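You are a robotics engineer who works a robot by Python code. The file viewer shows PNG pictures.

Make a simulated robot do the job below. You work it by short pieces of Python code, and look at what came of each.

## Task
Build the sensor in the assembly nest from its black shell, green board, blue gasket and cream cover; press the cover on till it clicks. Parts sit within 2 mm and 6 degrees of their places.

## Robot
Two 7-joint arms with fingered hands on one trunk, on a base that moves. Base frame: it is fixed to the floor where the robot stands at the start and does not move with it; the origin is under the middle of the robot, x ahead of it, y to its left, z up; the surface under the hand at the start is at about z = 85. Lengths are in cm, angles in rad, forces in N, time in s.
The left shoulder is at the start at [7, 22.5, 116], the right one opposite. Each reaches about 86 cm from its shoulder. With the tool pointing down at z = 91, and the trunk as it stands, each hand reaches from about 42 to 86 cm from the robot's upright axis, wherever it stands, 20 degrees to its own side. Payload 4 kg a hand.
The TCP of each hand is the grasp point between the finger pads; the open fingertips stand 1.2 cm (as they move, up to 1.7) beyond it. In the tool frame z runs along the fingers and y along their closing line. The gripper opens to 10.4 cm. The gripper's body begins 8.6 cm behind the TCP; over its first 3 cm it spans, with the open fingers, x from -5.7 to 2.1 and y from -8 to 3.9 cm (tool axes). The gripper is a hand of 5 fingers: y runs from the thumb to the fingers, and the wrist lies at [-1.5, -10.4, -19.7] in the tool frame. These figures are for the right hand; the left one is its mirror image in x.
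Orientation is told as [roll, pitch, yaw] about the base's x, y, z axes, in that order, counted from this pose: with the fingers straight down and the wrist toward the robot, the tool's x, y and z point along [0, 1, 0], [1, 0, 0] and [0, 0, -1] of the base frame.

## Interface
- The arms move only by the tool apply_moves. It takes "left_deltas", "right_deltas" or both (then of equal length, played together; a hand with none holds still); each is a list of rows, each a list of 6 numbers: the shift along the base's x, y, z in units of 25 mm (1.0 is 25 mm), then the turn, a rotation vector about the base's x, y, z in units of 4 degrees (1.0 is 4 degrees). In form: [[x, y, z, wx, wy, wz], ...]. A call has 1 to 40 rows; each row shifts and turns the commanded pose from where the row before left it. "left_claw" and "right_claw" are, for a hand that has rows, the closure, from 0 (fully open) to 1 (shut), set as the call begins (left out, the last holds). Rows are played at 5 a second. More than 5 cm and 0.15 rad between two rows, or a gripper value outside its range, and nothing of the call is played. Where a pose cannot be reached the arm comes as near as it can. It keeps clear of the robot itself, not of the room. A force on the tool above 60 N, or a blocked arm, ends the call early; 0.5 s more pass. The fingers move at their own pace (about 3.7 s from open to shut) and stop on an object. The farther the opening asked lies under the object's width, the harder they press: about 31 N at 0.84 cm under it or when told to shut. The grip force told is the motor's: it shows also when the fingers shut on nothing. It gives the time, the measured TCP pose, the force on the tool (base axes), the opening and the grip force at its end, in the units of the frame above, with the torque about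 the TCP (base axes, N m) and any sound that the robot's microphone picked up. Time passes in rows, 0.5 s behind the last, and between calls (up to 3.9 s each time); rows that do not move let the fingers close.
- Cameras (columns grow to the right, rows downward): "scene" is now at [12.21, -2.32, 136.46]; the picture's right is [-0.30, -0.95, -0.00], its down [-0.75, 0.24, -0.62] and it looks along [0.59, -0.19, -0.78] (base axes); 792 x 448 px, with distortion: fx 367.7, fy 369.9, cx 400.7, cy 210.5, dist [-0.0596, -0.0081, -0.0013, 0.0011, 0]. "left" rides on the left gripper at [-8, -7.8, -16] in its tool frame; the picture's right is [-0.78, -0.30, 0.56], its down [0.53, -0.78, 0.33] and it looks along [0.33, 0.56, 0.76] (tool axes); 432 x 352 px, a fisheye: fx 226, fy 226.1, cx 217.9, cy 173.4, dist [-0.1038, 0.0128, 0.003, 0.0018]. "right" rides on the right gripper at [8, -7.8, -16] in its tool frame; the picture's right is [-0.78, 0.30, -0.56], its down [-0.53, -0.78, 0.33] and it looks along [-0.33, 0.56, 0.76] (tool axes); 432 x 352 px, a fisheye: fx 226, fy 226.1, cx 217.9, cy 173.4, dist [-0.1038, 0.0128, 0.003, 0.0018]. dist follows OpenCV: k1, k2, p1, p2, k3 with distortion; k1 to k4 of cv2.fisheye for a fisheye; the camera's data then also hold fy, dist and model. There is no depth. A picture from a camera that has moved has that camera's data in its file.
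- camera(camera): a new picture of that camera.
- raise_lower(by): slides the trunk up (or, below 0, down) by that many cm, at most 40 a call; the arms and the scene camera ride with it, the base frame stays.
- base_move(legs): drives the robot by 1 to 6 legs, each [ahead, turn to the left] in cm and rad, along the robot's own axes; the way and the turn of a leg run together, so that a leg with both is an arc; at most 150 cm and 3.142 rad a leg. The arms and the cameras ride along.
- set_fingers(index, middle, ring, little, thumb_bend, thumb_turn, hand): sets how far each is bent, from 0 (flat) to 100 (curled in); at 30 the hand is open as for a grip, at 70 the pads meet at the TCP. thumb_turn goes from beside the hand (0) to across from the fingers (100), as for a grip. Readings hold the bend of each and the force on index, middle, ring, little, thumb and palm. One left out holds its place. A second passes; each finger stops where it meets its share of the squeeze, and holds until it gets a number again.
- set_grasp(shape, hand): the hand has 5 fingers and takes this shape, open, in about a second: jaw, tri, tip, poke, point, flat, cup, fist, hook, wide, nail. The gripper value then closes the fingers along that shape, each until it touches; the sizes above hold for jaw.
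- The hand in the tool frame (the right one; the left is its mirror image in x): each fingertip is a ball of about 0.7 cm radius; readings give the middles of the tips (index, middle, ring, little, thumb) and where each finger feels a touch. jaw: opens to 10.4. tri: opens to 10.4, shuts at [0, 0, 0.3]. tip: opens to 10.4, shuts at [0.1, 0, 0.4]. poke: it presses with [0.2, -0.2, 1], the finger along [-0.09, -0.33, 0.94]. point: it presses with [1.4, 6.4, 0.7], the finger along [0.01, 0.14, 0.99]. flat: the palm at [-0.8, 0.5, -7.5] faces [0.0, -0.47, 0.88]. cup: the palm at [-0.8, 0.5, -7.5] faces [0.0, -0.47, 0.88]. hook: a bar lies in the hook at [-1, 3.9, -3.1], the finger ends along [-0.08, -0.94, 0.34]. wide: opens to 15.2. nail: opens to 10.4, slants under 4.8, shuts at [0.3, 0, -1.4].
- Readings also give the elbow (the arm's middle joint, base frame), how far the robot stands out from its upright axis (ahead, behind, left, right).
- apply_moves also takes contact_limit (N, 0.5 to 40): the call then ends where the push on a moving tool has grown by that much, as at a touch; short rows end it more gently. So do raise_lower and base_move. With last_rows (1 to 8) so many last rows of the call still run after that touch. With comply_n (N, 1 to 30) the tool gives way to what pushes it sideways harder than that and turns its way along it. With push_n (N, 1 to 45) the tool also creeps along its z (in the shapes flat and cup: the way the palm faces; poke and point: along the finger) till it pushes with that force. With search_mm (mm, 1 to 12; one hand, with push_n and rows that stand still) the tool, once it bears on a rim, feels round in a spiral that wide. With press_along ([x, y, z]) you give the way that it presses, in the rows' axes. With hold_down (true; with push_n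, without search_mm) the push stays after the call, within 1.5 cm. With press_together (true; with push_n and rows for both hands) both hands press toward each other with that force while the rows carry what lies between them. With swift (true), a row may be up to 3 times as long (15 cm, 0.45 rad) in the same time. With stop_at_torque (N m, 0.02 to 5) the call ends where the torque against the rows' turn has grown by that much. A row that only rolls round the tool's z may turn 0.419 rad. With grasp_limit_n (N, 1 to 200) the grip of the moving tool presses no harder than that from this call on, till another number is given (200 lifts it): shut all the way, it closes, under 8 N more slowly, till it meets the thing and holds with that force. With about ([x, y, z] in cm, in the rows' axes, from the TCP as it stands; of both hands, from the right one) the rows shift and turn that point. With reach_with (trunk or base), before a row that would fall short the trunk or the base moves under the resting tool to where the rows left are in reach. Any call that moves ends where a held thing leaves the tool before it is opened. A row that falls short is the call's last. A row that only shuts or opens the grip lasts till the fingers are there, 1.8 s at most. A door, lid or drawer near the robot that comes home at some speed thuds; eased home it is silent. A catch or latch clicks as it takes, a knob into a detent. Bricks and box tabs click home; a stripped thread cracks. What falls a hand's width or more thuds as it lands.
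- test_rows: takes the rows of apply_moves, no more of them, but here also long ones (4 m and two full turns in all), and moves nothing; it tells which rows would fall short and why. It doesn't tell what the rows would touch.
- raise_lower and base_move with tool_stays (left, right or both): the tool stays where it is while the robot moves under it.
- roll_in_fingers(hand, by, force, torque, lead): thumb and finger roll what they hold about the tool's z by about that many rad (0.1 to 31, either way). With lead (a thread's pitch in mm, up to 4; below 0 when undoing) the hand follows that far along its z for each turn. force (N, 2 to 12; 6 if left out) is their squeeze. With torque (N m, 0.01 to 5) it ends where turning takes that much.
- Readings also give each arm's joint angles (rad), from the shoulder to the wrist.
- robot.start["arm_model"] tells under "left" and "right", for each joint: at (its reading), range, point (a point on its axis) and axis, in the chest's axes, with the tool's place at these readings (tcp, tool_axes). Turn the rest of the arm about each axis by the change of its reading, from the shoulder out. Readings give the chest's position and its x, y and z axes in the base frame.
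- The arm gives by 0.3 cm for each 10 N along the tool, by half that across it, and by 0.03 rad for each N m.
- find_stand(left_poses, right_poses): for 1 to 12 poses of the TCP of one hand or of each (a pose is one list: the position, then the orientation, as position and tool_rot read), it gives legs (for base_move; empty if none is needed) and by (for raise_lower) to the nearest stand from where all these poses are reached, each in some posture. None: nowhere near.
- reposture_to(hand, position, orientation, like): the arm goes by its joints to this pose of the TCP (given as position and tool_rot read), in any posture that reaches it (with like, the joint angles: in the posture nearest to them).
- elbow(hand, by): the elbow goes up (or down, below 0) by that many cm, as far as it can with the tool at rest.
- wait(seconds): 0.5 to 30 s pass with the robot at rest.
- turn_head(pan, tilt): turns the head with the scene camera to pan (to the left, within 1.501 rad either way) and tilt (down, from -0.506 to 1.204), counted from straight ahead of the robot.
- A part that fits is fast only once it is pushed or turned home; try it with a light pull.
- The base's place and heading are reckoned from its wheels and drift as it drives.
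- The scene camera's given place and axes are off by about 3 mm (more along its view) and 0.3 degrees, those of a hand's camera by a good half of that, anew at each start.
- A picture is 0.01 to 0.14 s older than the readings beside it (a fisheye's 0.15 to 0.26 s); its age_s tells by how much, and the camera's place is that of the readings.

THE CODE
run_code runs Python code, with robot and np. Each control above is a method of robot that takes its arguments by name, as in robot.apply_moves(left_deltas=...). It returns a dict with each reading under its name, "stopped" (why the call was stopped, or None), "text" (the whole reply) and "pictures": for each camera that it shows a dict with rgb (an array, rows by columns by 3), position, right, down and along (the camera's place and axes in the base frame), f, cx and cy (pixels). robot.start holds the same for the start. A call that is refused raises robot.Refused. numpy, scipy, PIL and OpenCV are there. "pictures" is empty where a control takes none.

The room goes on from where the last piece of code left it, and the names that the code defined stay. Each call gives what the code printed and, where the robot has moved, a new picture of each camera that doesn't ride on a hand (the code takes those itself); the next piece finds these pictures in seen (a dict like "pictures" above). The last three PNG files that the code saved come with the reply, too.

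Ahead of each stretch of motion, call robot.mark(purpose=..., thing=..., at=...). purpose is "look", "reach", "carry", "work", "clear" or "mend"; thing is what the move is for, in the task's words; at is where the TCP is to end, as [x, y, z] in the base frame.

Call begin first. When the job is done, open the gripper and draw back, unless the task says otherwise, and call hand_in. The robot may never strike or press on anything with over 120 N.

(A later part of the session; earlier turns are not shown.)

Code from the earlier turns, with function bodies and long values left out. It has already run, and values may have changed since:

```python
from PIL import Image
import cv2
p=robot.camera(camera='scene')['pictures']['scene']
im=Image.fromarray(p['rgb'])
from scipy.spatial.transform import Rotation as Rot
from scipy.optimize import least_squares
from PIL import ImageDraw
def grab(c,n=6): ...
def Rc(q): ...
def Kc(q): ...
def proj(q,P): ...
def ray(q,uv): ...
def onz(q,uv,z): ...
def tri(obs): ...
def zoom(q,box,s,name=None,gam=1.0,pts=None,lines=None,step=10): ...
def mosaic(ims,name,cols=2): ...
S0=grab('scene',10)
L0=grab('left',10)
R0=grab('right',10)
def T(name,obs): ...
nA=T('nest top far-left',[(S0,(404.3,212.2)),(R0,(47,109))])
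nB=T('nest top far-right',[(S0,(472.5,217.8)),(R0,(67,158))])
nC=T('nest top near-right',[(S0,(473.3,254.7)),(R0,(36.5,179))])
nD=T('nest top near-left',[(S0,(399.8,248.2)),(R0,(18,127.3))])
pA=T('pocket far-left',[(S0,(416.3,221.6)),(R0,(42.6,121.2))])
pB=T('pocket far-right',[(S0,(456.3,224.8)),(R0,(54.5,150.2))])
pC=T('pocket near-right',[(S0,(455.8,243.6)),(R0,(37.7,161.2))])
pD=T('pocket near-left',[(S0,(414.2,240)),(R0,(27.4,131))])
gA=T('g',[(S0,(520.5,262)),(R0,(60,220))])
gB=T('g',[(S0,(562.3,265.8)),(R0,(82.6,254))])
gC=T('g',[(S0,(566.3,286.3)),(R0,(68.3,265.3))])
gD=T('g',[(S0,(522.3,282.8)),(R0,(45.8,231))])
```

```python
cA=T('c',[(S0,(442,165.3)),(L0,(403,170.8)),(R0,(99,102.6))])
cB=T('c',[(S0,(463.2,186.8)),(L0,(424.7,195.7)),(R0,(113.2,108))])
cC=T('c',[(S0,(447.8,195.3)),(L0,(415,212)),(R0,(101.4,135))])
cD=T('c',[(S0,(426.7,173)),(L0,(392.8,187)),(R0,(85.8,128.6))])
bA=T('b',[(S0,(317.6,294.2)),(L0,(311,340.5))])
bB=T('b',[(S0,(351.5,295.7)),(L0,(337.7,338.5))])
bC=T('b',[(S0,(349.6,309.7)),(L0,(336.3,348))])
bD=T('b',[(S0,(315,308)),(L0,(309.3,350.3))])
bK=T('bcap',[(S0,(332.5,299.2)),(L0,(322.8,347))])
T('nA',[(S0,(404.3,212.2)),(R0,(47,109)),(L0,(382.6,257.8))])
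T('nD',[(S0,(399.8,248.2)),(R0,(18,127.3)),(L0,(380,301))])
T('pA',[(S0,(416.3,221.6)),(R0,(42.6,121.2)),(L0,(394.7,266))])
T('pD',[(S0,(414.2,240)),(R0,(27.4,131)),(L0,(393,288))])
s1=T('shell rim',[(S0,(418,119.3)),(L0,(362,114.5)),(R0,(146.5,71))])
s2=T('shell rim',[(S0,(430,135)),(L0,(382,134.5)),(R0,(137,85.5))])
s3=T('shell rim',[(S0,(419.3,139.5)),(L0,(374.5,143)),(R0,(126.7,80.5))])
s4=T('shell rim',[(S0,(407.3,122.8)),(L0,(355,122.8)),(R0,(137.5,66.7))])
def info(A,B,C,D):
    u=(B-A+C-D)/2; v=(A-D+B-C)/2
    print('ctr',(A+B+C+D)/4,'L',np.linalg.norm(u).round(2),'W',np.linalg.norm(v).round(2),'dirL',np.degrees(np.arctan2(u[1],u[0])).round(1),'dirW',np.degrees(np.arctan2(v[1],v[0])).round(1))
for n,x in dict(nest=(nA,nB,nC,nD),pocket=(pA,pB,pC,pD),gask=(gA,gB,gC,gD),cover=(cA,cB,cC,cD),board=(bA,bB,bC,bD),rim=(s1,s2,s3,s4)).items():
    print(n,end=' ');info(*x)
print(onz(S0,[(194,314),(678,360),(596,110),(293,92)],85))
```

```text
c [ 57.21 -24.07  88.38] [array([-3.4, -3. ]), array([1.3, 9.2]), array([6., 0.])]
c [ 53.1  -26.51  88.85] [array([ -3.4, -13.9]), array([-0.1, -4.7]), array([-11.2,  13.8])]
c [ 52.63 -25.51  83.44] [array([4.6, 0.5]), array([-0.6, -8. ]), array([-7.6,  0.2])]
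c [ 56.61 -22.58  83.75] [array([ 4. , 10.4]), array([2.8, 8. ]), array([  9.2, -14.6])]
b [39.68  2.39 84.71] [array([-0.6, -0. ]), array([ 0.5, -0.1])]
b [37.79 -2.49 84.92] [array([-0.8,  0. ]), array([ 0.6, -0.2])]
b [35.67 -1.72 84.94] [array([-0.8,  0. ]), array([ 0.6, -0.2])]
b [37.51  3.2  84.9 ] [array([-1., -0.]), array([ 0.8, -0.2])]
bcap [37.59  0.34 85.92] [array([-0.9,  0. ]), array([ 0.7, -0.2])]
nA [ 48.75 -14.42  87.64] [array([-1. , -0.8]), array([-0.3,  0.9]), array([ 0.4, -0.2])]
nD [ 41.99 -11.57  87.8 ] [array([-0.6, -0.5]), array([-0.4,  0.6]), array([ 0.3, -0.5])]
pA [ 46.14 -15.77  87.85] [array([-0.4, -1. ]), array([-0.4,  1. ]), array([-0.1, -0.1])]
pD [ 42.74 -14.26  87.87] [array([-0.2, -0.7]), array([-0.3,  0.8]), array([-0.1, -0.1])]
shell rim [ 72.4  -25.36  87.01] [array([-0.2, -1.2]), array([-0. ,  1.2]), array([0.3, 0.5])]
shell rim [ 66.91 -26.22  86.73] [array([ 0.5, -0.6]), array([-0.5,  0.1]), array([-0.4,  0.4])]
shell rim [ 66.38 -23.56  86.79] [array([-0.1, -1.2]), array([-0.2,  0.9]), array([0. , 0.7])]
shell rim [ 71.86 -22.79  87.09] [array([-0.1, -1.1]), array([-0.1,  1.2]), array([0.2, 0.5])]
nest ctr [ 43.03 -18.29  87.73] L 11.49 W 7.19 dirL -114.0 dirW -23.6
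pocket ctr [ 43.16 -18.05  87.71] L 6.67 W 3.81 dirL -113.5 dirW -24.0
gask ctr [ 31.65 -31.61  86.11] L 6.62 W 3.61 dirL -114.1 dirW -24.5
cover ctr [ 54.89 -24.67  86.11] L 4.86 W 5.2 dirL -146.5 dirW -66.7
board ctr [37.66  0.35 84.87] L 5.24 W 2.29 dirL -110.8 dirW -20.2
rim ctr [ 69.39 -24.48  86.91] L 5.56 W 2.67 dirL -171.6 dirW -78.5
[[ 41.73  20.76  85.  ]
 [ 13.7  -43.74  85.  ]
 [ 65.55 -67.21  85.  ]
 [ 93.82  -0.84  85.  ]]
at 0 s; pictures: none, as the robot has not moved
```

```python
cA=T('c',[(S0,(442,165.3)),(L0,(403,170.8)),(R0,(113.2,108))])
cB=T('c',[(S0,(463.2,186.8)),(L0,(424.7,195.7)),(R0,(101.4,135))])
cC=T('c',[(S0,(447.8,195.3)),(L0,(415,212)),(R0,(85.8,128.6))])
cD=T('c',[(S0,(426.7,173)),(L0,(392.8,187)),(R0,(99,102.6))])
info(cA,cB,cC,cD)
AM=robot.start['arm_model']
RT0=np.array([[0,1,0],[1,0,0],[0,0,-1.]]).T
def Rtool(rpy): return Rot.from_euler('xyz',rpy).as_matrix()@RT0
def fk(h,q,full=False):
    m=AM[h];R=np.eye(3);t=np.zeros(3);pts=[]
    for i in range(7):
        a=np.array(m['axis'][i]);p=np.array(m['point'][i])
        pts.append(R@p+t)
        Ri=Rot.from_rotvec(a/np.linalg.norm(a)*(q[i]-m['at'][i])).as_matrix()
        t=R@(p-Ri@p)+t;R=R@Ri
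    P=R@np.array(m['tcp'])+t;RR=R@np.array(m['tool_axes']).T
    return (P,RR,np.array(pts)) if full else (P,RR)
for name,P in dict(shell=(69.4,-24.5,86.5),nest=(43.1,-18.1,89),board=(37.6,.3,86),gask=(31.65,-31.6,86.3),cover=(55,-25,86)).items():
    for h in ['left','right']:
        out=[]
        for yaw in dict(shell=[-81,9,99],nest=[-114,-24,66,156],board=[-111,69,-150,120],gask=[-114,-24,66,156],cover=[-72,18,108])[name]:
            r=robot.find_stand(**{h+'_poses':[list(P)+[0,0,np.radians(yaw)]]})
            out.append((yaw,r.get('legs'),r.get('by')))
        print(name,h,out)
print(r['text'])
```

```text
c [ 58.89 -25.69  85.87] [array([ 0.2, -1.2]), array([-0.5,  1. ]), array([0.1, 0.7])]
c [ 52.4  -27.4   85.76] [array([ 0.4, -0.6]), array([-0.4,  0.4]), array([-0.1,  0.3])]
c [ 51.44 -23.87  85.75] [array([ 0.1, -0.9]), array([-0.4,  0.2]), array([-0.3,  0.8])]
c [ 57.99 -22.16  85.68] [array([ 0. , -1.1]), array([-0.4,  0.2]), array([-0.4,  0.9])]
ctr [ 55.18 -24.78  85.77] L 6.75 W 3.65 dirL -165.4 dirW -75.3
shell left [(-81, [[0.0, -0.321], [23.72, 0.0], [0.0, 0.321]], 0.0), (9, [[0.0, -0.321], [23.72, 0.0], [0.0, 0.321]], 0.0), (99, [[0.0, -0.785], [10.61, 0.0], [0.0, -0.262]], -10.0)]
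shell right [(-81, [[7.5, 0.0], [0.0, 0.262]], 0.0), (9, [[7.5, 0.0]], 0.0), (99, [[0.0, -0.464], [16.77, 0.0], [0.0, 0.464]], 0.0)]
nest left [(-114, [[0.0, -1.571], [7.5, 0.0], [0.0, 1.571]], 0.0), (-24, [], 0.0), (66, [[0.0, -0.785], [10.61, 0.0], [0.0, 0.785]], 0.0), (156, [[0.0, -0.464], [16.77, 0.0], [0.0, 0.464]], 0.0)]
nest right [(-114, [], 0.0), (-24, [], 0.0), (66, [], 0.0), (156, [], 0.0)]
board left [(-111, [], 0.0), (69, [], 0.0), (-150, [], 0.0), (120, [], 0.0)]
board right [(-111, [], 0.0), (69, [], 0.0), (-150, [], 0.0), (120, [], 0.0)]
gask left [(-114, [[0.0, -1.571], [7.5, 0.0], [0.0, 1.571]], 0.0), (-24, [[0.0, -1.571], [7.5, 0.0], [0.0, 1.571]], 0.0), (66, [[0.0, 1.25], [-23.72, 0.0], [0.0, -1.25]], 0.0), (156, [[0.0, -1.571], [15.0, 0.0], [0.0, 1.309]], 0.0)]
gask right [(-114, [], 0.0), (-24, [], 10.0), (66, [], 0.0), (156, [], 0.0)]
cover left [(-72, [[0.0, -0.785], [10.61, 0.0], [0.0, 0.785]], 0.0), (18, [[0.0, -0.464], [16.77, 0.0], [0.0, 0.464]], 0.0), (108, [[0.0, -0.464], [16.77, 0.0], [0.0, -0.059]], 0.0)]
cover right [(-72, [], 0.0), (18, [], 0.0), (108, [[7.5, 0.0]], 0.0)]
legs: [[7.5, 0.0]]
by: 0.0
at 0 s; pictures: scene
```

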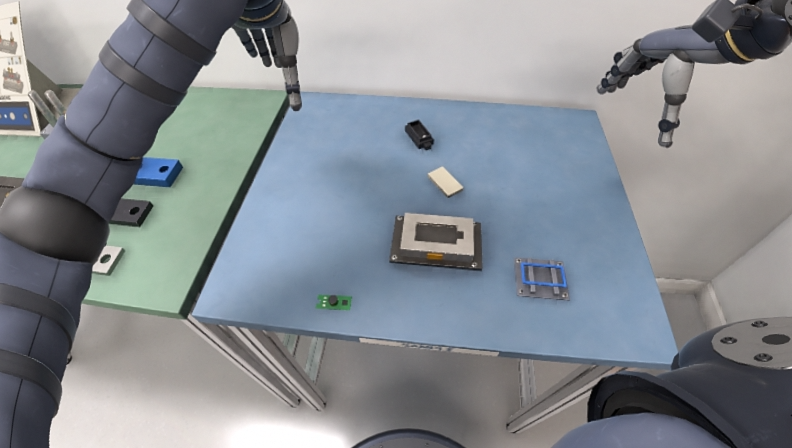

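```python
st=robot.start
def rows_to(p0,y0,wps,step=4.0,dy=7.5):
    rows=[];p=np.array(p0,float);y=y0
    for P,Y in wps:
        P=np.array(P,float);n=max(1,int(np.ceil(max(np.linalg.norm(P-p)/step,abs(Y-y)/dy))))
        rows+= [list((P-p)/n/2.5)+[0,0,(Y-y)/n/4]]*n; p=P;y=Y
    return rows
def tr(h,wps,step=30,dy=40):
    r=robot.test_rows(**{h+'_deltas':rows_to(st[h+'_position'],np.degrees(st[h+'_tool_rot'][2]),wps,step,dy)})
    print(h,wps,'\n   ',r['text'])
tr('right',[((66,-24.5,96),-81),((69.4,-24.5,86.5),-81)])
tr('right',[((66,-24.5,96),9),((69.4,-24.5,86.5),9)])
tr('right',[((43,-18,100),66),((37.6,.3,86),69),((37.6,.3,96),69),((43,-18,96),-114),((43,-18,89),-114)])
tr('right',[((43,-18,100),-24),((37.6,.3,86),-111),((37.6,.3,96),-111),((43,-18,96),66),((43,-18,89),66),((31.6,-31.6,86.3),66)])
tr('right',[((43,-18,100),-24),((31.6,-31.6,86.3),-24)])
def ik(h,P,Rt,q0,chest=(0,0,116.),cyaw=0):
    Rz=Rot.from_euler('z',cyaw).as_matrix()
    P=Rz.T@(np.array(P)-chest);Rt=Rz.T@Rt
    lo,hi=np.array(AM[h]['range']).T
    def f(q):
        p,R=fk(h,q);return np.r_[p-P,20*Rot.from_matrix(R@Rt.T).as_rotvec(),0.05*(q-q0)]
    s=least_squares(f,np.clip(q0,lo+1e-3,hi-1e-3),bounds=(lo,hi));return s.x,np.linalg.norm(s.fun[:6])
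for yaw in [-81,9]:
  for cz in [116,110,105]:
    q,e=ik('right',(69.4,-24.5,86.5),Rtool([0,0,np.radians(yaw)]),np.array(AM['right']['at']),(0,0,cz));print(yaw,cz,q,round(e,2),fk('right',q,True)[2][3]+[0,0,cz])
```

```text
right [((66, -24.5, 96), -81), ((69.4, -24.5, 86.5), -81)] 
    every row is in reach
right fingertips at the last pose, as now bent (base frame): [[70.9, -30.2, 86.2], [69.2, -30.5, 86.1], [67.5, -30.8, 86.5], [66.0, -30.8, 88.4], [68.5, -18.7, 86.3]]
right [((66, -24.5, 96), 9), ((69.4, -24.5, 86.5), 9)] 
    every row is in reach
right fingertips at the last pose, as now bent (base frame): [[75.0, -23.0, 86.1], [75.4, -24.7, 86.0], [75.7, -26.4, 86.4], [75.7, -27.9, 88.3], [63.6, -25.4, 86.2]]
right [((43, -18, 100), 66), ((37.6, 0.3, 86), 69), ((37.6, 0.3, 96), 69), ((43, -18, 96), -114), ((43, -18, 89), -114)] 
    right hand would fall short: row 10 (row 10: joint 3, 7 at its end (1 is at the shoulder); short by 6.0 cm and 0.017 rad; another posture of the arm reaches the last pose; with reach_with the robot looks for a place from which the rows are in reach)
right fingertips at the last pose, as now bent (base frame): [[41.2, -23.6, 88.6], [39.6, -23.0, 88.5], [38.0, -22.3, 88.9], [36.8, -21.5, 90.8], [45.4, -12.6, 88.7]]
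right [((43, -18, 100), -24), ((37.6, 0.3, 86), -111), ((37.6, 0.3, 96), -111), ((43, -18, 96), 66), ((43, -18, 89), 66), ((31.6, -31.6, 86.3), 66)] 
    right hand would fall short: row 4, 5, 6 (row 4: the arm would meet the robot's body; short by 6.3 cm and 0.401 rad; another posture of the arm reaches the last pose; with reach_with the robot looks for a place from which the rows are in reach)
right fingertips at the last pose, as now bent (base frame): [[33.4, -26.1, 85.9], [35.0, -26.7, 85.8], [36.6, -27.4, 86.2], [37.9, -28.2, 88.1], [29.2, -37.0, 86.0]]
right [((43, -18, 100), -24), ((31.6, -31.6, 86.3), -24)] 
    right hand would fall short: row 2 (row 2: joint 4 at its end (1 is at the shoulder); short by 17.3 cm and 0.0 rad; the last pose is in reach with the trunk moved by 10.0 cm; with reach_with the robot looks for a place from which the rows are in reach)
right fingertips at the last pose, as now bent (base frame): [[37.1, -33.4, 86.0], [36.5, -35.0, 85.9], [35.9, -36.6, 86.3], [35.1, -37.9, 88.2], [26.2, -29.2, 86.1]]
-81 116 [ 1.3   0.23 -1.29  0.79  0.62 -1.76  1.89] 0.0 [ 38.51 -28.24 107.92]
-81 110 [-1.15  2.57  0.86  1.48  1.42 -1.24  2.26] 8.49 [ 33.54 -39.18 120.42]
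-81 105 [-1.15  2.57  0.98  1.43  1.42 -1.38  2.19] 7.41 [ 33.54 -39.06 115.63]
9 116 [ 1.09  0.66 -1.06  1.29  0.91 -1.05  0.42] 0.0 [ 31.52 -41.38 104.45]
9 110 [-1.15  2.57  0.69  1.36  1.67 -0.48  0.66] 0.44 [ 33.52 -39.38 120.16]
9 105 [-1.08  2.57  0.73  1.34  1.79 -0.58  0.55] 0.0 [ 32.7  -39.34 117.14]
at 0 s; pictures: scene
```

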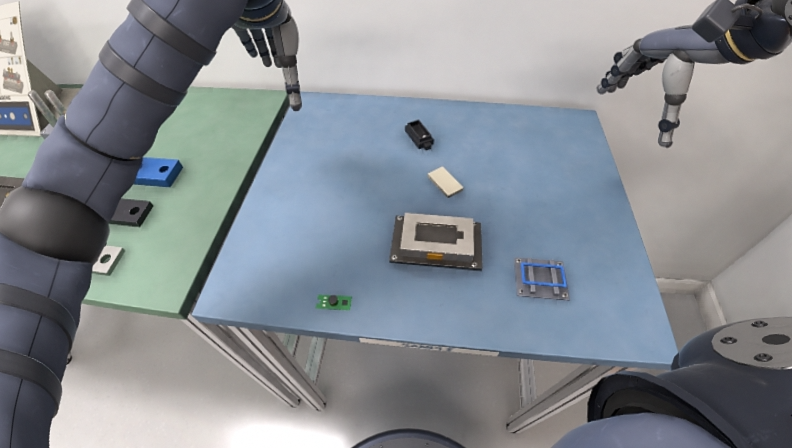

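```python
def tr(h,wps,step=12,dy=20,dz=0):
    wps=[((P[0],P[1],P[2]-dz),Y) for P,Y in wps]
    rows=rows_to(st[h+'_position'],np.degrees(st[h+'_tool_rot'][2]),wps,step,dy)
    r=robot.test_rows(**{h+'_deltas':rows})
    print(h,dz,[w[1] for w in wps],len(rows),'  ',r['text'].split('\n')[0][:260])
for dz in [0,6,12]:
    tr('left',[((37.6,.3,96),69),((37.6,.3,86),69),((37.6,.3,96),69),((43,-18,96),-114),((43,-18,89),-114)],dz=dz)
    tr('left',[((37.6,.3,96),-111),((37.6,.3,86),-111),((37.6,.3,96),-111),((43,-18,96),66),((43,-18,89),66)],dz=dz)
    tr('right',[((55,-25,100),-24),((43,-18,94),-24),((37.6,.3,94),69),((37.6,.3,86),69),((37.6,.3,93),69),((43,-18,93),-114),((43,-18,89),-114)],dz=dz)
    tr('right',[((55,-25,100),-24),((43,-18,94),-24),((37.6,.3,94),-111),((37.6,.3,86),-111),((37.6,.3,93),-111),((43,-18,93),66),((43,-18,89),66)],dz=dz)
    tr('right',[((55,-25,100),-24),((43,-18,94),-24),((31.6,-31.6,93),-24),((31.6,-31.6,86.3),-24)],dz=dz)
    tr('right',[((55,-25,100),-24),((43,-18,94),-24),((31.6,-31.6,93),66),((31.6,-31.6,86.3),66),((43,-18,94),66)],dz=dz)
    tr('right',[((66,-24.5,96),-81),((69.4,-24.5,86.5),-81),((66,-24.5,96),-81),((43,-18,94),-24),((43,-18,89),-24)],dz=dz)
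```

```text
left 0 [69, 69, 69, -114, -114] 17    left hand would fall short: row 5 (row 5: the arm would meet the robot's body; short by 1.4 cm and 0.0 rad; another posture of the arm reaches the last pose; with reach_with the robot looks for a place from which the rows are in reach)
left 0 [-111, -111, -111, 66, 66] 18    left hand would fall short: row 17, 18 (row 17: the arm would meet the robot's body; short by 2.2 cm and 0.349 rad; no clear posture reaches the last pose from here; it does with the tool turned by [-0.244, 0.105, 0.0] rad about the base axes; with reach_with 
right 0 [-24, -24, 69, 69, 69, -114, -114] 23    right hand would fall short: row 22, 23 (row 22: joint 3, 7 at its end (1 is at the shoulder); short by 0.5 cm and 0.087 rad; another posture of the arm reaches the last pose; with reach_with the robot looks for a place from which the rows are in reach)
right 0 [-24, -24, -111, -111, -111, 66, 66] 22    right hand would fall short: row 10, 11, 12, 13 (row 10: the arm would meet the robot's body; short by 3.6 cm and 0.297 rad; another posture of the arm reaches the last pose; with reach_with the robot looks for a place from which the rows are in reach)
right 0 [-24, -24, -24, -24] 8    right hand would fall short: row 6, 7, 8 (row 6: joint 4 at its end (1 is at the shoulder); short by 4.5 cm and 0.0 rad; the last pose is in reach with the trunk moved by 10.0 cm; with reach_with the robot looks for a place from which the rows are in reach)
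right 0 [-24, -24, 66, 66, 66] 13    right hand would fall short: row 6, 7, 8, 9, 10 (row 6: joint 4 at its end (1 is at the shoulder); short by 0.4 cm and 0.035 rad; another posture of the arm reaches the last pose; with reach_with the robot looks for a place from which the rows are in reach)
right 0 [-81, -81, -81, -24, -24] 11    every row is in reach
left 6 [69, 69, 69, -114, -114] 17    left hand would fall short: row 5, 6 (row 5: the arm would meet the robot's body; short by 7.7 cm and 0.0 rad; another posture of the arm reaches the last pose; with reach_with the robot looks for a place from which the rows are in reach)
left 6 [-111, -111, -111, 66, 66] 18    left hand would fall short: row 17, 18 (row 17: the arm would meet the robot's body; short by 2.2 cm and 0.349 rad; no clear posture reaches the last pose from here; it does with the tool turned by [-0.471, 0.209, 0.0] rad about the base axes; with reach_with 
right 6 [-24, -24, 69, 69, 69, -114, -114] 23    right hand would fall short: row 21, 22, 23 (row 21: joint 6, 7 at its end (1 is at the shoulder); short by 1.2 cm and 0.209 rad; another posture of the arm reaches the last pose; with reach_with the robot looks for a place from which the rows are in reach)
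right 6 [-24, -24, -111, -111, -111, 66, 66] 22    right hand would fall short: row 8, 9, 10, 11, 12, 13, 14 (row 8: joint 6, 7 at its end (1 is at the shoulder); short by 1.0 cm and 0.07 rad; another posture of the arm reaches the last pose; with reach_with the robot looks for a place from which the rows are 
right 6 [-24, -24, -24, -24] 8    right hand would fall short: row 6, 7, 8 (row 6: joint 4 at its end (1 is at the shoulder); short by 2.7 cm and 0.0 rad; the last pose is in reach with the trunk moved by 5.0 cm; with reach_with the robot looks for a place from which the rows are in reach)
right 6 [-24, -24, 66, 66, 66] 13    every row is in reach
right 6 [-81, -81, -81, -24, -24] 11    every row is in reach
left 12 [69, 69, 69, -114, -114] 17    left hand would fall short: row 4, 6 (row 4: joint 6, 7 at its end (1 is at the shoulder); short by 1.0 cm and 0.035 rad; another posture of the arm reaches the last pose; with reach_with the robot looks for a place from which the rows are in reach)
left 12 [-111, -111, -111, 66, 66] 18    left hand would fall short: row 16, 17, 18 (row 16: the arm would meet the robot's body; short by 0.3 cm and 0.052 rad; no clear posture reaches the last pose from here; it does with the tool turned by [-0.471, 0.209, 0.0] rad about the base axes; with reach_w
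right 12 [-24, -24, 69, 69, 69, -114, -114] 23    right hand would fall short: row 21, 22, 23 (row 21: joint 6, 7 at its end (1 is at the shoulder); short by 0.7 cm and 0.14 rad; another posture of the arm reaches the last pose; with reach_with the robot looks for a place from which the rows are in reach)
right 12 [-24, -24, -111, -111, -111, 66, 66] 22    right hand would fall short: row 8, 9, 10, 11, 12, 13, 14 (row 8: joint 6, 7 at its end (1 is at the shoulder); short by 0.5 cm and 0.035 rad; another posture of the arm reaches the last pose; with reach_with the robot looks for a place from which the rows are
right 12 [-24, -24, -24, -24] 8    right hand would fall short: row 7 (row 7: joint 4 at its end (1 is at the shoulder); short by 6.2 cm and 0.0 rad; another posture of the arm reaches the last pose; with reach_with the robot looks for a place from which the rows are in reach)
right 12 [-24, -24, 66, 66, 66] 13    every row is in reach
right 12 [-81, -81, -81, -24, -24] 11    every row is in reach
at 0 s; pictures: scene
```

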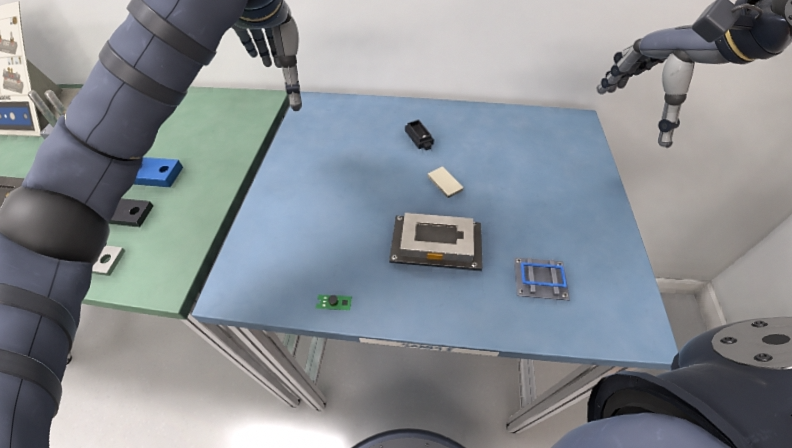

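```python
import time
from scipy import ndimage as ndi, sparse
def cast(o,d,prims):
    # o,d in object frame; prims: ('b',x0,x1,y0,y1,z0,z1,grp) or ('c',x,y,r,z0,z1,grp); returns t, face id
    N=len(d);tb=np.full(N,1e9,np.float32);fid=np.zeros(N,np.int32)
    d=d.astype(np.float32);inv=[1/np.where(np.abs(d[:,k])<1e-7,1e-7,d[:,k]) for k in range(3)]
    sg=[(d[:,k]<0).astype(np.int32) for k in range(3)]
    o=[float(x) for x in o]
    for p in prims:
        if p[0]=='b':
            tn=[];tf=[]
            for k in range(3):
                a=float(p[1+2*k]-o[k])*inv[k];b=float(p[2+2*k]-o[k])*inv[k]
                tn.append(np.minimum(a,b));tf.append(np.maximum(a,b))
            t0=np.maximum(np.maximum(tn[0],tn[1]),tn[2]);t1=np.minimum(np.minimum(tf[0],tf[1]),tf[2])
            i=np.nonzero((t0<t1)&(t0<tb)&(t0>0))[0]
            f=np.where(t0[i]==tn[2][i],4+sg[2][i],np.where(t0[i]==tn[0][i],sg[0][i],2+sg[1][i]))
        else:
            ox=o[0]-float(p[1]);oy=o[1]-float(p[2])
            A=d[:,0]**2+d[:,1]**2+1e-9;B=ox*d[:,0]+oy*d[:,1];cr=ox*d[:,1]-oy*d[:,0]
            D=A*float(p[3])**2-cr**2;s=np.sqrt(np.maximum(D,0))
            a=float(p[4]-o[2])*inv[2];b=float(p[5]-o[2])*inv[2];zn=np.minimum(a,b)
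            t0=np.maximum((-B-s)/A,zn);t1=np.minimum((-B+s)/A,np.maximum(a,b))
            i=np.nonzero((D>0)&(t0<t1)&(t0<tb)&(t0>0))[0]
            f=np.where(t0[i]==zn[i],5,0)
        tb[i]=t0[i];fid[i]=1+p[-1]*6+f
    return tb,fid
class View:
    def __init__(s,q,box,mask=None,ss=4,sig=None,deg=2):
        s.q=q;H,W=q['rgb'].shape[:2]
        x0,y0,x1,y1=[int(v) for v in box];x0=max(x0,0);y0=max(y0,0);x1=min(x1,W);y1=min(y1,H)
        s.box=(x0,y0,x1,y1);s.w=x1-x0;s.h=y1-y0;s.ss=ss
        s.sig=sig or (0.35 if q['model']!='fisheye' else 0.65)
        yy,xx=np.mgrid[y0:y1,x0:x1];n=ss*ss
        k=np.arange(n);ox=(k+.5)/n-.5;oy=((k*0.618034+.31)%1);oy=(np.argsort(np.argsort(oy))+.5)/n-.5
        uv=np.stack([xx.reshape(-1,1)+ox,yy.reshape(-1,1)+oy],-1).reshape(-1,2)
        s.dc=(ray(q,uv)@Rc(q)).astype(np.float32);s.pix=np.repeat(np.arange(s.w*s.h),n)
        s.I=q['rgb'][y0:y1,x0:x1].reshape(-1,3)
        s.m=np.ones(s.w*s.h,bool) if mask is None else mask[y0:y1,x0:x1].ravel().copy()
        X=(xx.ravel()-(x0+x1)/2)/s.w*2;Y=(yy.ravel()-(y0+y1)/2)/s.h*2
        s.B=np.stack([X**i*Y**j for i in range(deg+1) for j in range(deg+1-i)],1);s.XY=np.c_[X,Y]
        s.ids=None
    def cover(s,objs,cam=None):
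        pos,R=cam if cam is not None else (s.q['position'],Rc(s.q))
        tb=None
        for (P,Ro,prims) in objs:
            t,f=cast(Ro.T@(pos-P),s.dc@(R.T@Ro).astype(np.float32),prims)
            if tb is None: tb,fid=t,f
            else: i=t<tb;tb[i]=t[i];fid[i]=f[i]
        cnt=np.bincount(fid);ids=np.nonzero(cnt)[0];lut=np.zeros(len(cnt),int);lut[ids]=np.arange(len(ids))
        C=np.bincount(s.pix*len(ids)+lut[fid],minlength=s.w*s.h*len(ids)).reshape(s.h,s.w,-1).astype(np.float32)/s.ss**2
        C=cv2.GaussianBlur(C,(5,5),s.sig).reshape(s.w*s.h,-1)
        return C,ids
    def res(s,objs,cam=None,img=False):
        C,ids=s.cover(objs,cam);cols=[C]
        if s.ids is None: s.ids=[i for k,i in enumerate(ids) if C[s.m,k].sum()>150 and i>0]
        for k,i in enumerate(ids):
            if i==0: cols.append(C[:,[k]]*s.B[:,1:])
            elif i in s.ids: cols.append(C[:,[k]]*s.XY)
        if ids[0]==0:
            sh=cv2.GaussianBlur(1-C[:,0].reshape(s.h,s.w),(0,0),5).reshape(-1,1);cols.append(C[:,[0]]*sh*np.c_[np.ones(len(sh)),s.XY])
        A=np.hstack(cols);Am=A[s.m];mu=s.I[s.m].mean(0)
        c=np.linalg.solve(Am.T@Am+1e-2*np.eye(A.shape[1]),Am.T@(s.I[s.m]-mu))
        if img: return (A@c+mu).reshape(s.h,s.w,3)
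        return (Am@c+mu-s.I[s.m]).ravel()
    def show(s,objs,cam=None,size=520,gam=.7):
        M=s.res(objs,cam,True);I=s.I.reshape(s.h,s.w,3);m=s.m.reshape(s.h,s.w,1)
        g=lambda a:255*(np.clip(a,0,255)/255)**gam
        a=np.hstack([g(I),g(M)*m,np.clip(128+3*(I-M),0,255)*m]).astype(np.uint8);k=size/max(s.w,s.h)
        return Image.fromarray(a).resize((int(a.shape[1]*k),int(a.shape[0]*k)),Image.BICUBIC)
def corners(objs):
    out=[]
    for P,R,prims in objs:
        for p in prims:
            b=p[1:7] if p[0]=='b' else (p[1]-p[3],p[1]+p[3],p[2]-p[3],p[2]+p[3],p[4],p[5])
            out+=[P+R@np.array([x,y,z]) for x in b[0:2] for y in b[2:4] for z in b[4:6]]
    return np.array(out)
def mkview(q,objs,pad=4,excl=None,**k):
    uv=proj(q,corners(objs));H,W=q['rgb'].shape[:2]
    m=np.zeros((H,W),np.uint8);cv2.fillConvexPoly(m,cv2.convexHull(np.round(uv).astype(np.int32)),1)
    m=cv2.dilate(m,cv2.getStructuringElement(cv2.MORPH_ELLIPSE,(2*pad+1,2*pad+1)))
    if q['model']=='fisheye':
        yy,xx=np.mgrid[:H,:W];m[np.hypot(xx-q['cx'],yy-q['cy'])>223]=0
    for poly in (excl or []): cv2.fillPoly(m,[np.round(np.array(poly)).astype(np.int32)],0)
    return View(q,(*(uv.min(0)-pad-2),*(uv.max(0)+pad+3)),m>0,**k)
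def fit(par,free,fun,views,it=8,cams=None,prior=None,verbose=True,sc=8.):
    par=dict(par);names=list(free);h=np.array([free[n] for n in names])
    def F(p):
        return np.concatenate([v.res(fun(p,v) if fun.__code__.co_argcount==2 else fun(p),cams(p,v) if cams else None) for v in views])
    cost=lambda r:np.log1p((r/sc)**2).sum()*sc**2
    r=F(par)
    for k in range(it):
        J=np.stack([(F({**par,n:par[n]+hh})-F({**par,n:par[n]-hh}))/2 for n,hh in zip(names,h)],1)
        w=1/(1+(r/sc)**2);A=J.T@(J*w[:,None]);g=J.T@(w*r)
        for n,(mu,sd) in (prior or {}).items():
            if n in names:
                i=names.index(n);wt=(15*h[i]/sd)**2;A[i,i]+=wt;g[i]+=wt*(par[n]-mu)/h[i]
        d=-np.linalg.solve(A+np.eye(len(h))*5+1e-3*np.diag(np.diag(A)),g);d=np.clip(d,-5,5)
        pc=lambda p:sum((15*(p[n]-mu)/sd)**2 for n,(mu,sd) in (prior or {}).items())
        best=(cost(r)+pc(par),par,r,0)
        for a in (.4,1,2):
            p2={**par,**{n:par[n]+a*d[i]*h[i] for i,n in enumerate(names)}};r2=F(p2);c2=cost(r2)+pc(p2)
            if c2<best[0]: best=(c2,p2,r2,a)
        _,par,r,a=best
        if a*np.abs(d).max()<.08: break
    if verbose: print('rms %.2f it %d'%(r.std(),k),{n:round(float(par[n]),3) for n in names})
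    return par
Rz=lambda deg:Rot.from_euler('z',deg,degrees=True).as_matrix()
def pose(p): return np.array([p['x'],p['y'],p['z']]),Rot.from_euler('xyz',[p.get('rx',0),p.get('ry',0),p['a']],degrees=True).as_matrix()
def cbox(L,W,z0,z1,g,cx=0,cy=0): return ('b',cx-L/2,cx+L/2,cy-W/2,cy+W/2,z0,z1,g)
def frame(L,W,Li,Wi,z0,z1,g): return [('b',-L/2,L/2,Wi/2,W/2,z0,z1,g),('b',-L/2,L/2,-W/2,-Wi/2,z0,z1,g),('b',Li/2,L/2,-W/2,W/2,z0,z1,g),('b',-L/2,-Li/2,-W/2,W/2,z0,z1,g)]
def shell_pr(p):
    Li=p['Lr']-2*p['t'];Wi=p['Wr']-2*p['t']
    return frame(p['L'],p['W'],Li+.02,Wi+.02,0,p['h1'],0)+frame(p['Lr'],p['Wr'],Li+.01,Wi+.01,p['h1'],p['h2'],1)+frame(Li+.015,Wi+.015,Li,Wi,p['hf'],p['h2']-.002,5)+[cbox(Li+.1,Wi+.1,0.01,p['hf'],2),('b',p['L']/2-.01,p['L']/2+p['Lc'],-p['Wc']/2,p['Wc']/2,p['c0'],p['c1'],3),('c',p['px'],p['py'],p['pr'],p['hf'],p['ph'],4)]
shell=lambda p:[(*pose(p),shell_pr(p))]
coverm=lambda p:[(*pose(p),[cbox(p['L'],p['W'],0,p['h'],6)])]
def nest_pr(p):
    L,W,Li,Wi,d,H=p['L'],p['W'],p['Li'],p['Wi'],p['d'],p['H'];c=p['cx']
    return [('b',c-L/2,c+L/2,Wi/2,W/2,-H,0,7),('b',c-L/2,c+L/2,-W/2,-Wi/2,-H,0,7),('b',c-L/2,-Li/2,-W/2,W/2,-H,0,7),('b',Li/2,c+L/2,p['Wc']/2,W/2,-H,0,7),('b',Li/2,c+L/2,-W/2,-p['Wc']/2,-H,0,7),('b',Li/2+p['Lc'],c+L/2,-W/2,W/2,-H,0,7),cbox(L-.1,W-.1,-H,-d,8,c),cbox(p['Lb'],p['Wb'],-H-.6,-H,9,c)]+[(b[0],b[1]+c,b[2]+c)+b[3:] for b in frame(L+.004,W+.004,L-.1,W-.1,-H,-.003,10)]
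nest=lambda p:[(*pose(p),nest_pr(p))]
SH=dict(x=69.39,y=-24.48,z=84.9,a=-170,L=6.4,W=3.5,h1=1.35,Lr=5.6,Wr=2.7,t=.15,h2=2.05,hf=.9,Lc=.9,Wc=1.4,c0=.1,c1=1.,px=2.35,py=0,pr=.25,ph=1.95)
t0=time.time()
vs=[mkview(q,shell(SH)) for q in (S0,L0,R0)]
for i,v in enumerate(vs): v.k=i
def camsh(p,v):
    return v.q['position'],Rc(v.q)@Rot.from_rotvec([p.get('u%d'%v.k,0),p.get('v%d'%v.k,0),0]).as_matrix()
SH.update(u0=0,v0=0,u1=0,v1=0,u2=0,v2=0)
fr={n:.0008 for n in ['u0','v0','u1','v1','u2','v2']};fr['a']=.6
SH=fit(SH,fr,shell,vs,cams=camsh)
fr.update({n:.04 for n in 'L W h1 Lr Wr h2 hf Lc Wc c0 c1 px py pr ph'.split()})
SH=fit(SH,fr,shell,vs,cams=camsh,it=10)
print(time.time()-t0)
mosaic([v.show(shell(SH),camsh(SH,v),gam=.55) for v in vs],'a.png',1)
```

```text
rms 9.13 it 6 {'u0': 0.003, 'v0': -0.001, 'u1': -0.007, 'v1': -0.002, 'u2': -0.003, 'v2': -0.002, 'a': -172.023}
rms 5.72 it 4 {'u0': 0.004, 'v0': -0.001, 'u1': -0.005, 'v1': -0.002, 'u2': -0.002, 'v2': -0.001, 'a': -172.166, 'L': 6.679, 'W': 3.518, 'h1': 1.287, 'Lr': 5.723, 'Wr': 2.715, 'h2': 2.192, 'hf': 1.186, 'Lc': 0.998, 'Wc': 1.37, 'c0': 0.02, 'c1': 1.073, 'px': 2.407, 'py': 0.003, 'pr': 0.277, 'ph': 2.124}
2.731809139251709
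at 0 s; pictures: a.png
```

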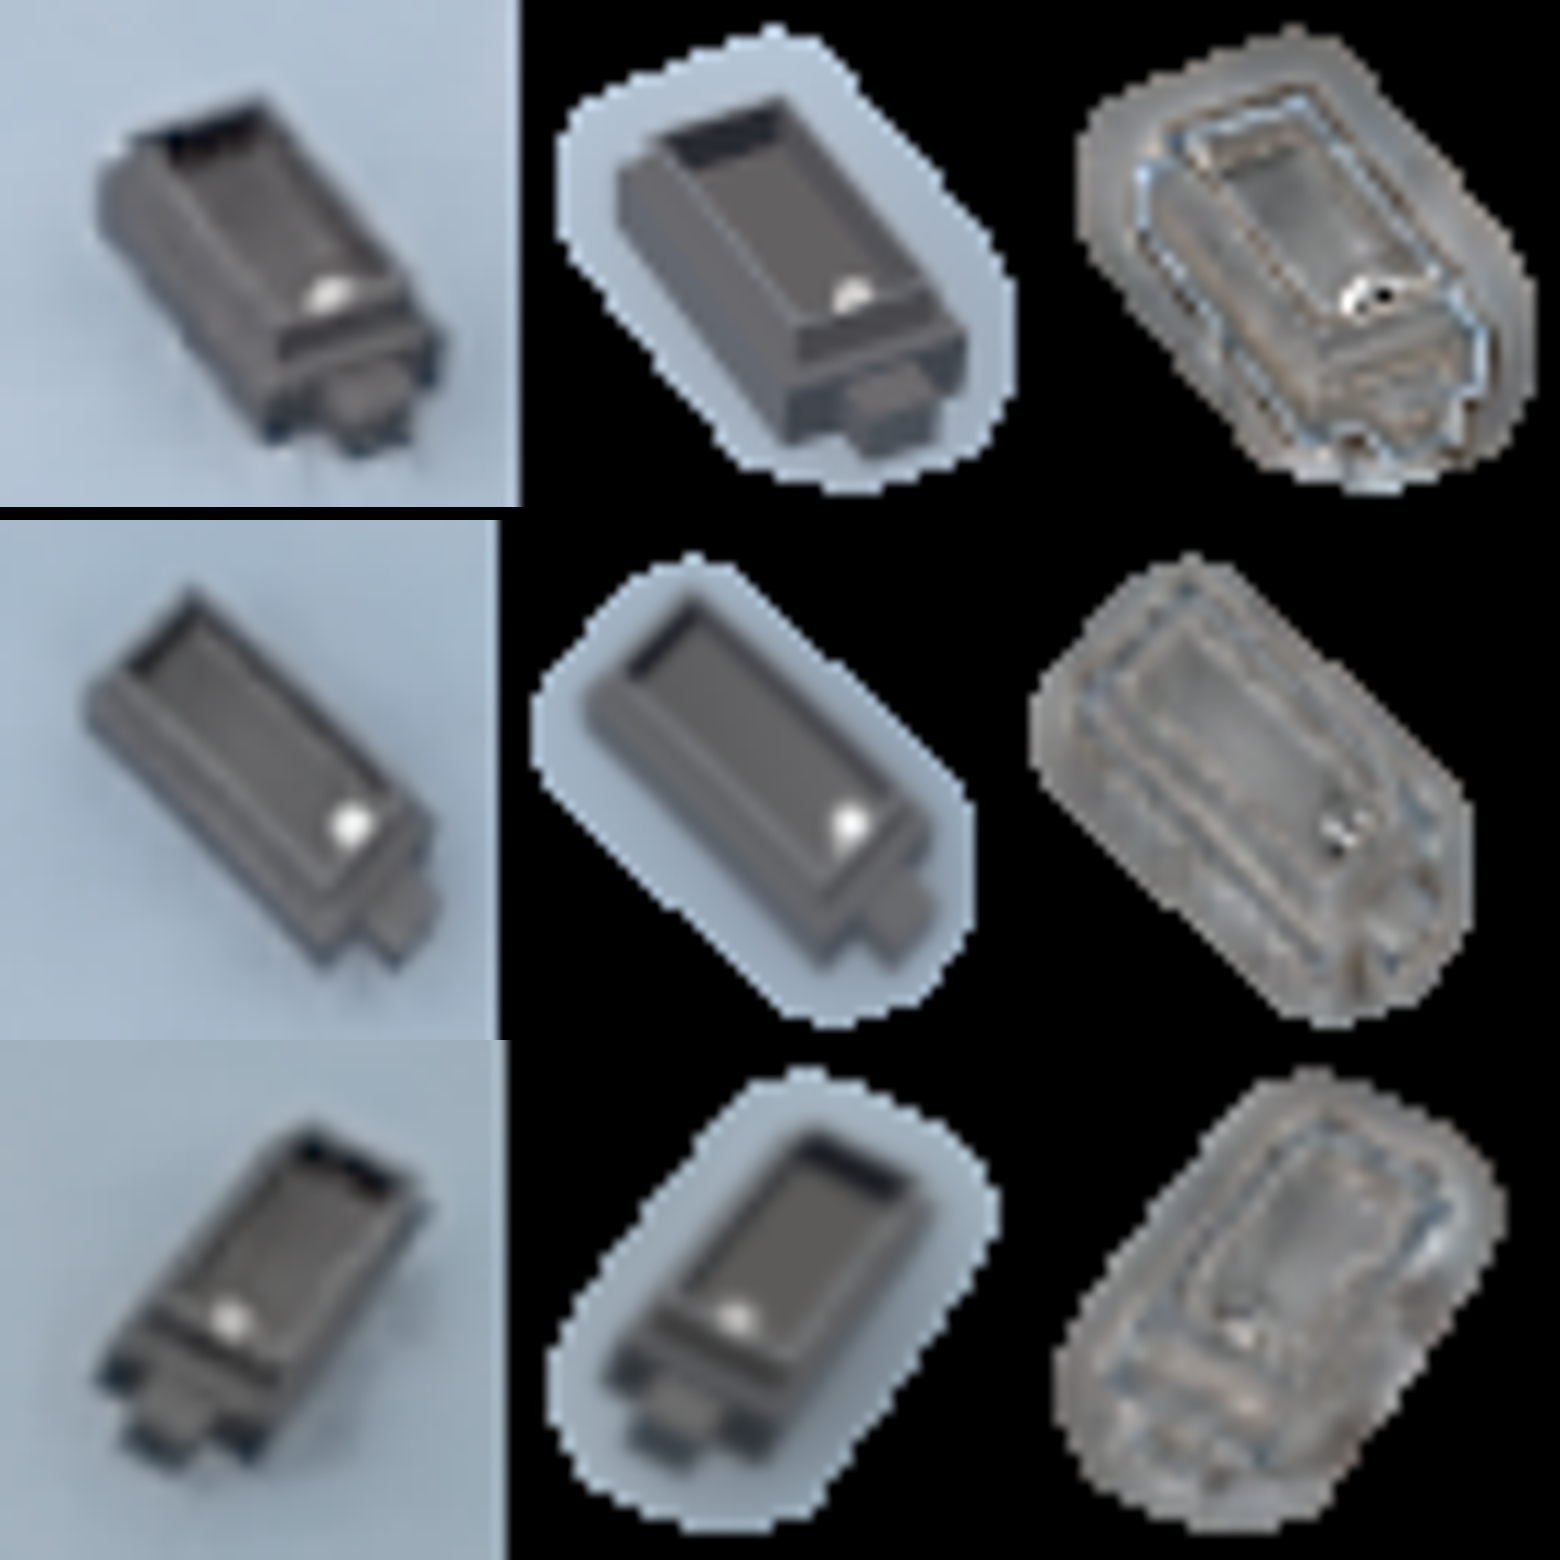

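```python
PSF={'radial':(0.6,0.5),'fisheye':(0.7,0.2)}
def cover_(s,objs,cam=None):
    pos,R=cam if cam is not None else (s.q['position'],Rc(s.q))
    tb=None
    for (P,Ro,prims) in objs:
        t,f=cast(Ro.T@(pos-P),s.dc@(R.T@Ro).astype(np.float32),prims)
        if tb is None: tb,fid=t,f
        else: i=t<tb;tb[i]=t[i];fid[i]=f[i]
    cnt=np.bincount(fid);ids=np.nonzero(cnt)[0];lut=np.zeros(len(cnt),int);lut[ids]=np.arange(len(ids))
    C=np.bincount(s.pix*len(ids)+lut[fid],minlength=s.w*s.h*len(ids)).reshape(s.h,s.w,-1).astype(np.float32)/s.ss**2
    sig,k=PSF[s.q['model']]
    C=cv2.GaussianBlur(C,(5,5),sig);C=C+k*(C-cv2.GaussianBlur(C,(7,7),1.1))
    return C.reshape(s.w*s.h,-1),ids
View.cover=cover_
for v in vs:
    old=PSF[v.q['model']];o=[]
    for sig in [.4,.5,.6,.7,.8,.9]:
        for k in [0,.25,.5,.75,1,1.4]:
            PSF[v.q['model']]=(sig,k);o.append((round(v.res(shell(SH),camsh(SH,v)).std(),2),sig,k))
    print(sorted(o)[:3]);PSF[v.q['model']]=sorted(o)[0][1:]
SH=fit(SH,fr,shell,vs,cams=camsh,it=10)
def fit0(P,fun,qs,dims,pad=4):
    vs=[mkview(q,fun(P),pad) for q in qs];fr={'a':.5}
    P=dict(P)
    for i,v in enumerate(vs):
        v.k=i
        for c in 'uv': P.setdefault(c+str(i),0);fr[c+str(i)]=.0008
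    P=fit(P,fr,fun,vs,cams=camsh,verbose=False)
    fr.update({n:.04 for n in dims.split()})
    P=fit(P,fr,fun,vs,cams=camsh,it=10)
    return P,[v.show(fun(P),camsh(P,v),size=260) for v in vs]
gask=lambda p:[(*pose(p),frame(p['L'],p['W'],p['L']-2*p['t'],p['W']-2*p['t'],0,p['h'],11))]
def gaskst(p):
    P,R=pose(p)
    return gask(p)+[(P,Rz(p['a2']),[cbox(p['rw'],p['rl'],-p['rh'],0,12,p['ox']+s*p['rx_'],p['oy']) for s in (1,-1)]+[cbox(p['pl'],p['pw'],-p['rh']-.2,-p['rh'],13,p['ox'],p['oy'])]+[('c',p['ox']+a*(p['pl']/2-.55),p['oy']+b*(p['pw']/2-.55),.38,-p['rh'],-p['rh']+.1,14) for a in (1,-1) for b in (1,-1)])]
def board_pr(p):
    L,W,h=p['L'],p['W'],p['h']
    return [('b',-L/2,L/2-p['nl'],-W/2,W/2,0,h,15),('b',0,L/2,p['nw']/2,W/2,0,h,15),('b',0,L/2,-W/2,-p['nw']/2,0,h,15),('c',p['kx'],p['ky'],p['kr'],h,p['kh'],16),cbox(p['cs'],p['cs'],h,h+.1,17,p['chx'])]+[cbox(.45,.3,h,h+.08,18+i,p['sx'],y) for i,y in enumerate((-.6,0,.6))]
board=lambda p:[(*pose(p),board_pr(p))]
CV,i1=fit0(dict(x=55.18,y=-24.78,z=84.9,a=-165.4,L=6.7,W=3.6,h=.85),coverm,(S0,L0,R0),'L W h')
NE,i2=fit0(dict(x=43.16,y=-18.05,z=87.75,a=-114,L=11.5,W=7.2,Li=6.8,Wi=3.8,d=.3,H=2.2,cx=.27,Wc=1.6,Lc=1.,Lb=14.8,Wb=9.2),nest,(S0,L0,R0),'L W Li Wi d H cx Wc Lc Lb Wb')
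GA,i3=fit0(dict(x=31.65,y=-31.61,z=85.85,a=-114,a2=-114,L=6.6,W=3.6,t=.4,h=.3,rw=.6,rl=5.6,rh=.7,ox=0,oy=0,rx_=1.75,pl=7.9,pw=6.5),gaskst,(S0,R0),'L W t h rw rl rh ox oy rx_ pl pw')
BO,i4=fit0(dict(x=37.66,y=.35,z=84.8,a=69.2,L=5.2,W=2.25,h=.16,nl=.55,nw=.7,kx=0,ky=0,kr=.65,kh=1.15,cs=.8,chx=-1.65,sx=1.45),board,(S0,L0),'L W nl nw kx ky kr kh cs chx sx')
mosaic(i1+i2+i3+i4,'a.png',2)
```

```text
[(np.float64(5.91), 0.6, 0), (np.float64(5.92), 0.7, 0.25), (np.float64(5.92), 0.7, 0.5)]
[(np.float64(4.07), 0.8, 1), (np.float64(4.09), 0.7, 0.5), (np.float64(4.1), 0.8, 0.75)]
[(np.float64(4.58), 0.7, 0.75), (np.float64(4.58), 0.8, 1), (np.float64(4.59), 0.7, 0.5)]
rms 4.88 it 3 {'u0': 0.004, 'v0': -0.001, 'u1': -0.005, 'v1': -0.002, 'u2': -0.002, 'v2': -0.001, 'a': -172.076, 'L': 6.668, 'W': 3.511, 'h1': 1.331, 'Lr': 5.713, 'Wr': 2.729, 'h2': 2.235, 'hf': 1.181, 'Lc': 0.99, 'Wc': 1.383, 'c0': 0.038, 'c1': 1.067, 'px': 2.426, 'py': -0.018, 'pr': 0.309, 'ph': 2.164}
rms 4.49 it 2 {'a': -165.233, 'u0': 0.002, 'v0': 0.0, 'u1': -0.004, 'v1': -0.003, 'u2': -0.004, 'v2': -0.002, 'L': 6.661, 'W': 3.667, 'h': 0.784}
rms 12.74 it 4 {'a': -113.851, 'u0': 0.002, 'v0': -0.002, 'u1': 0.003, 'v1': -0.004, 'u2': -0.003, 'v2': -0.001, 'L': 11.513, 'W': 7.258, 'Li': 6.831, 'Wi': 3.714, 'd': 0.374, 'H': 2.255, 'cx': 0.267, 'Wc': 1.552, 'Lc': 1.077, 'Lb': 14.8, 'Wb': 9.055}
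rms 11.98 it 5 {'a': -113.949, 'u0': -0.0, 'v0': -0.001, 'u1': -0.001, 'v1': 0.0, 'L': 6.713, 'W': 3.698, 't': 0.431, 'h': 0.312, 'rw': 0.768, 'rl': 5.903, 'rh': 0.762, 'ox': -0.02, 'oy': -0.039, 'rx_': 1.787, 'pl': 7.804, 'pw': 6.397}
rms 4.66 it 3 {'a': 69.932, 'u0': 0.001, 'v0': -0.003, 'u1': 0.001, 'v1': 0.003, 'L': 5.171, 'W': 2.188, 'nl': 0.488, 'nw': 0.684, 'kx': 0.016, 'ky': -0.028, 'kr': 0.691, 'kh': 1.164, 'cs': 0.808, 'chx': -1.638, 'sx': 1.422}
at 0 s; pictures: a.png
```

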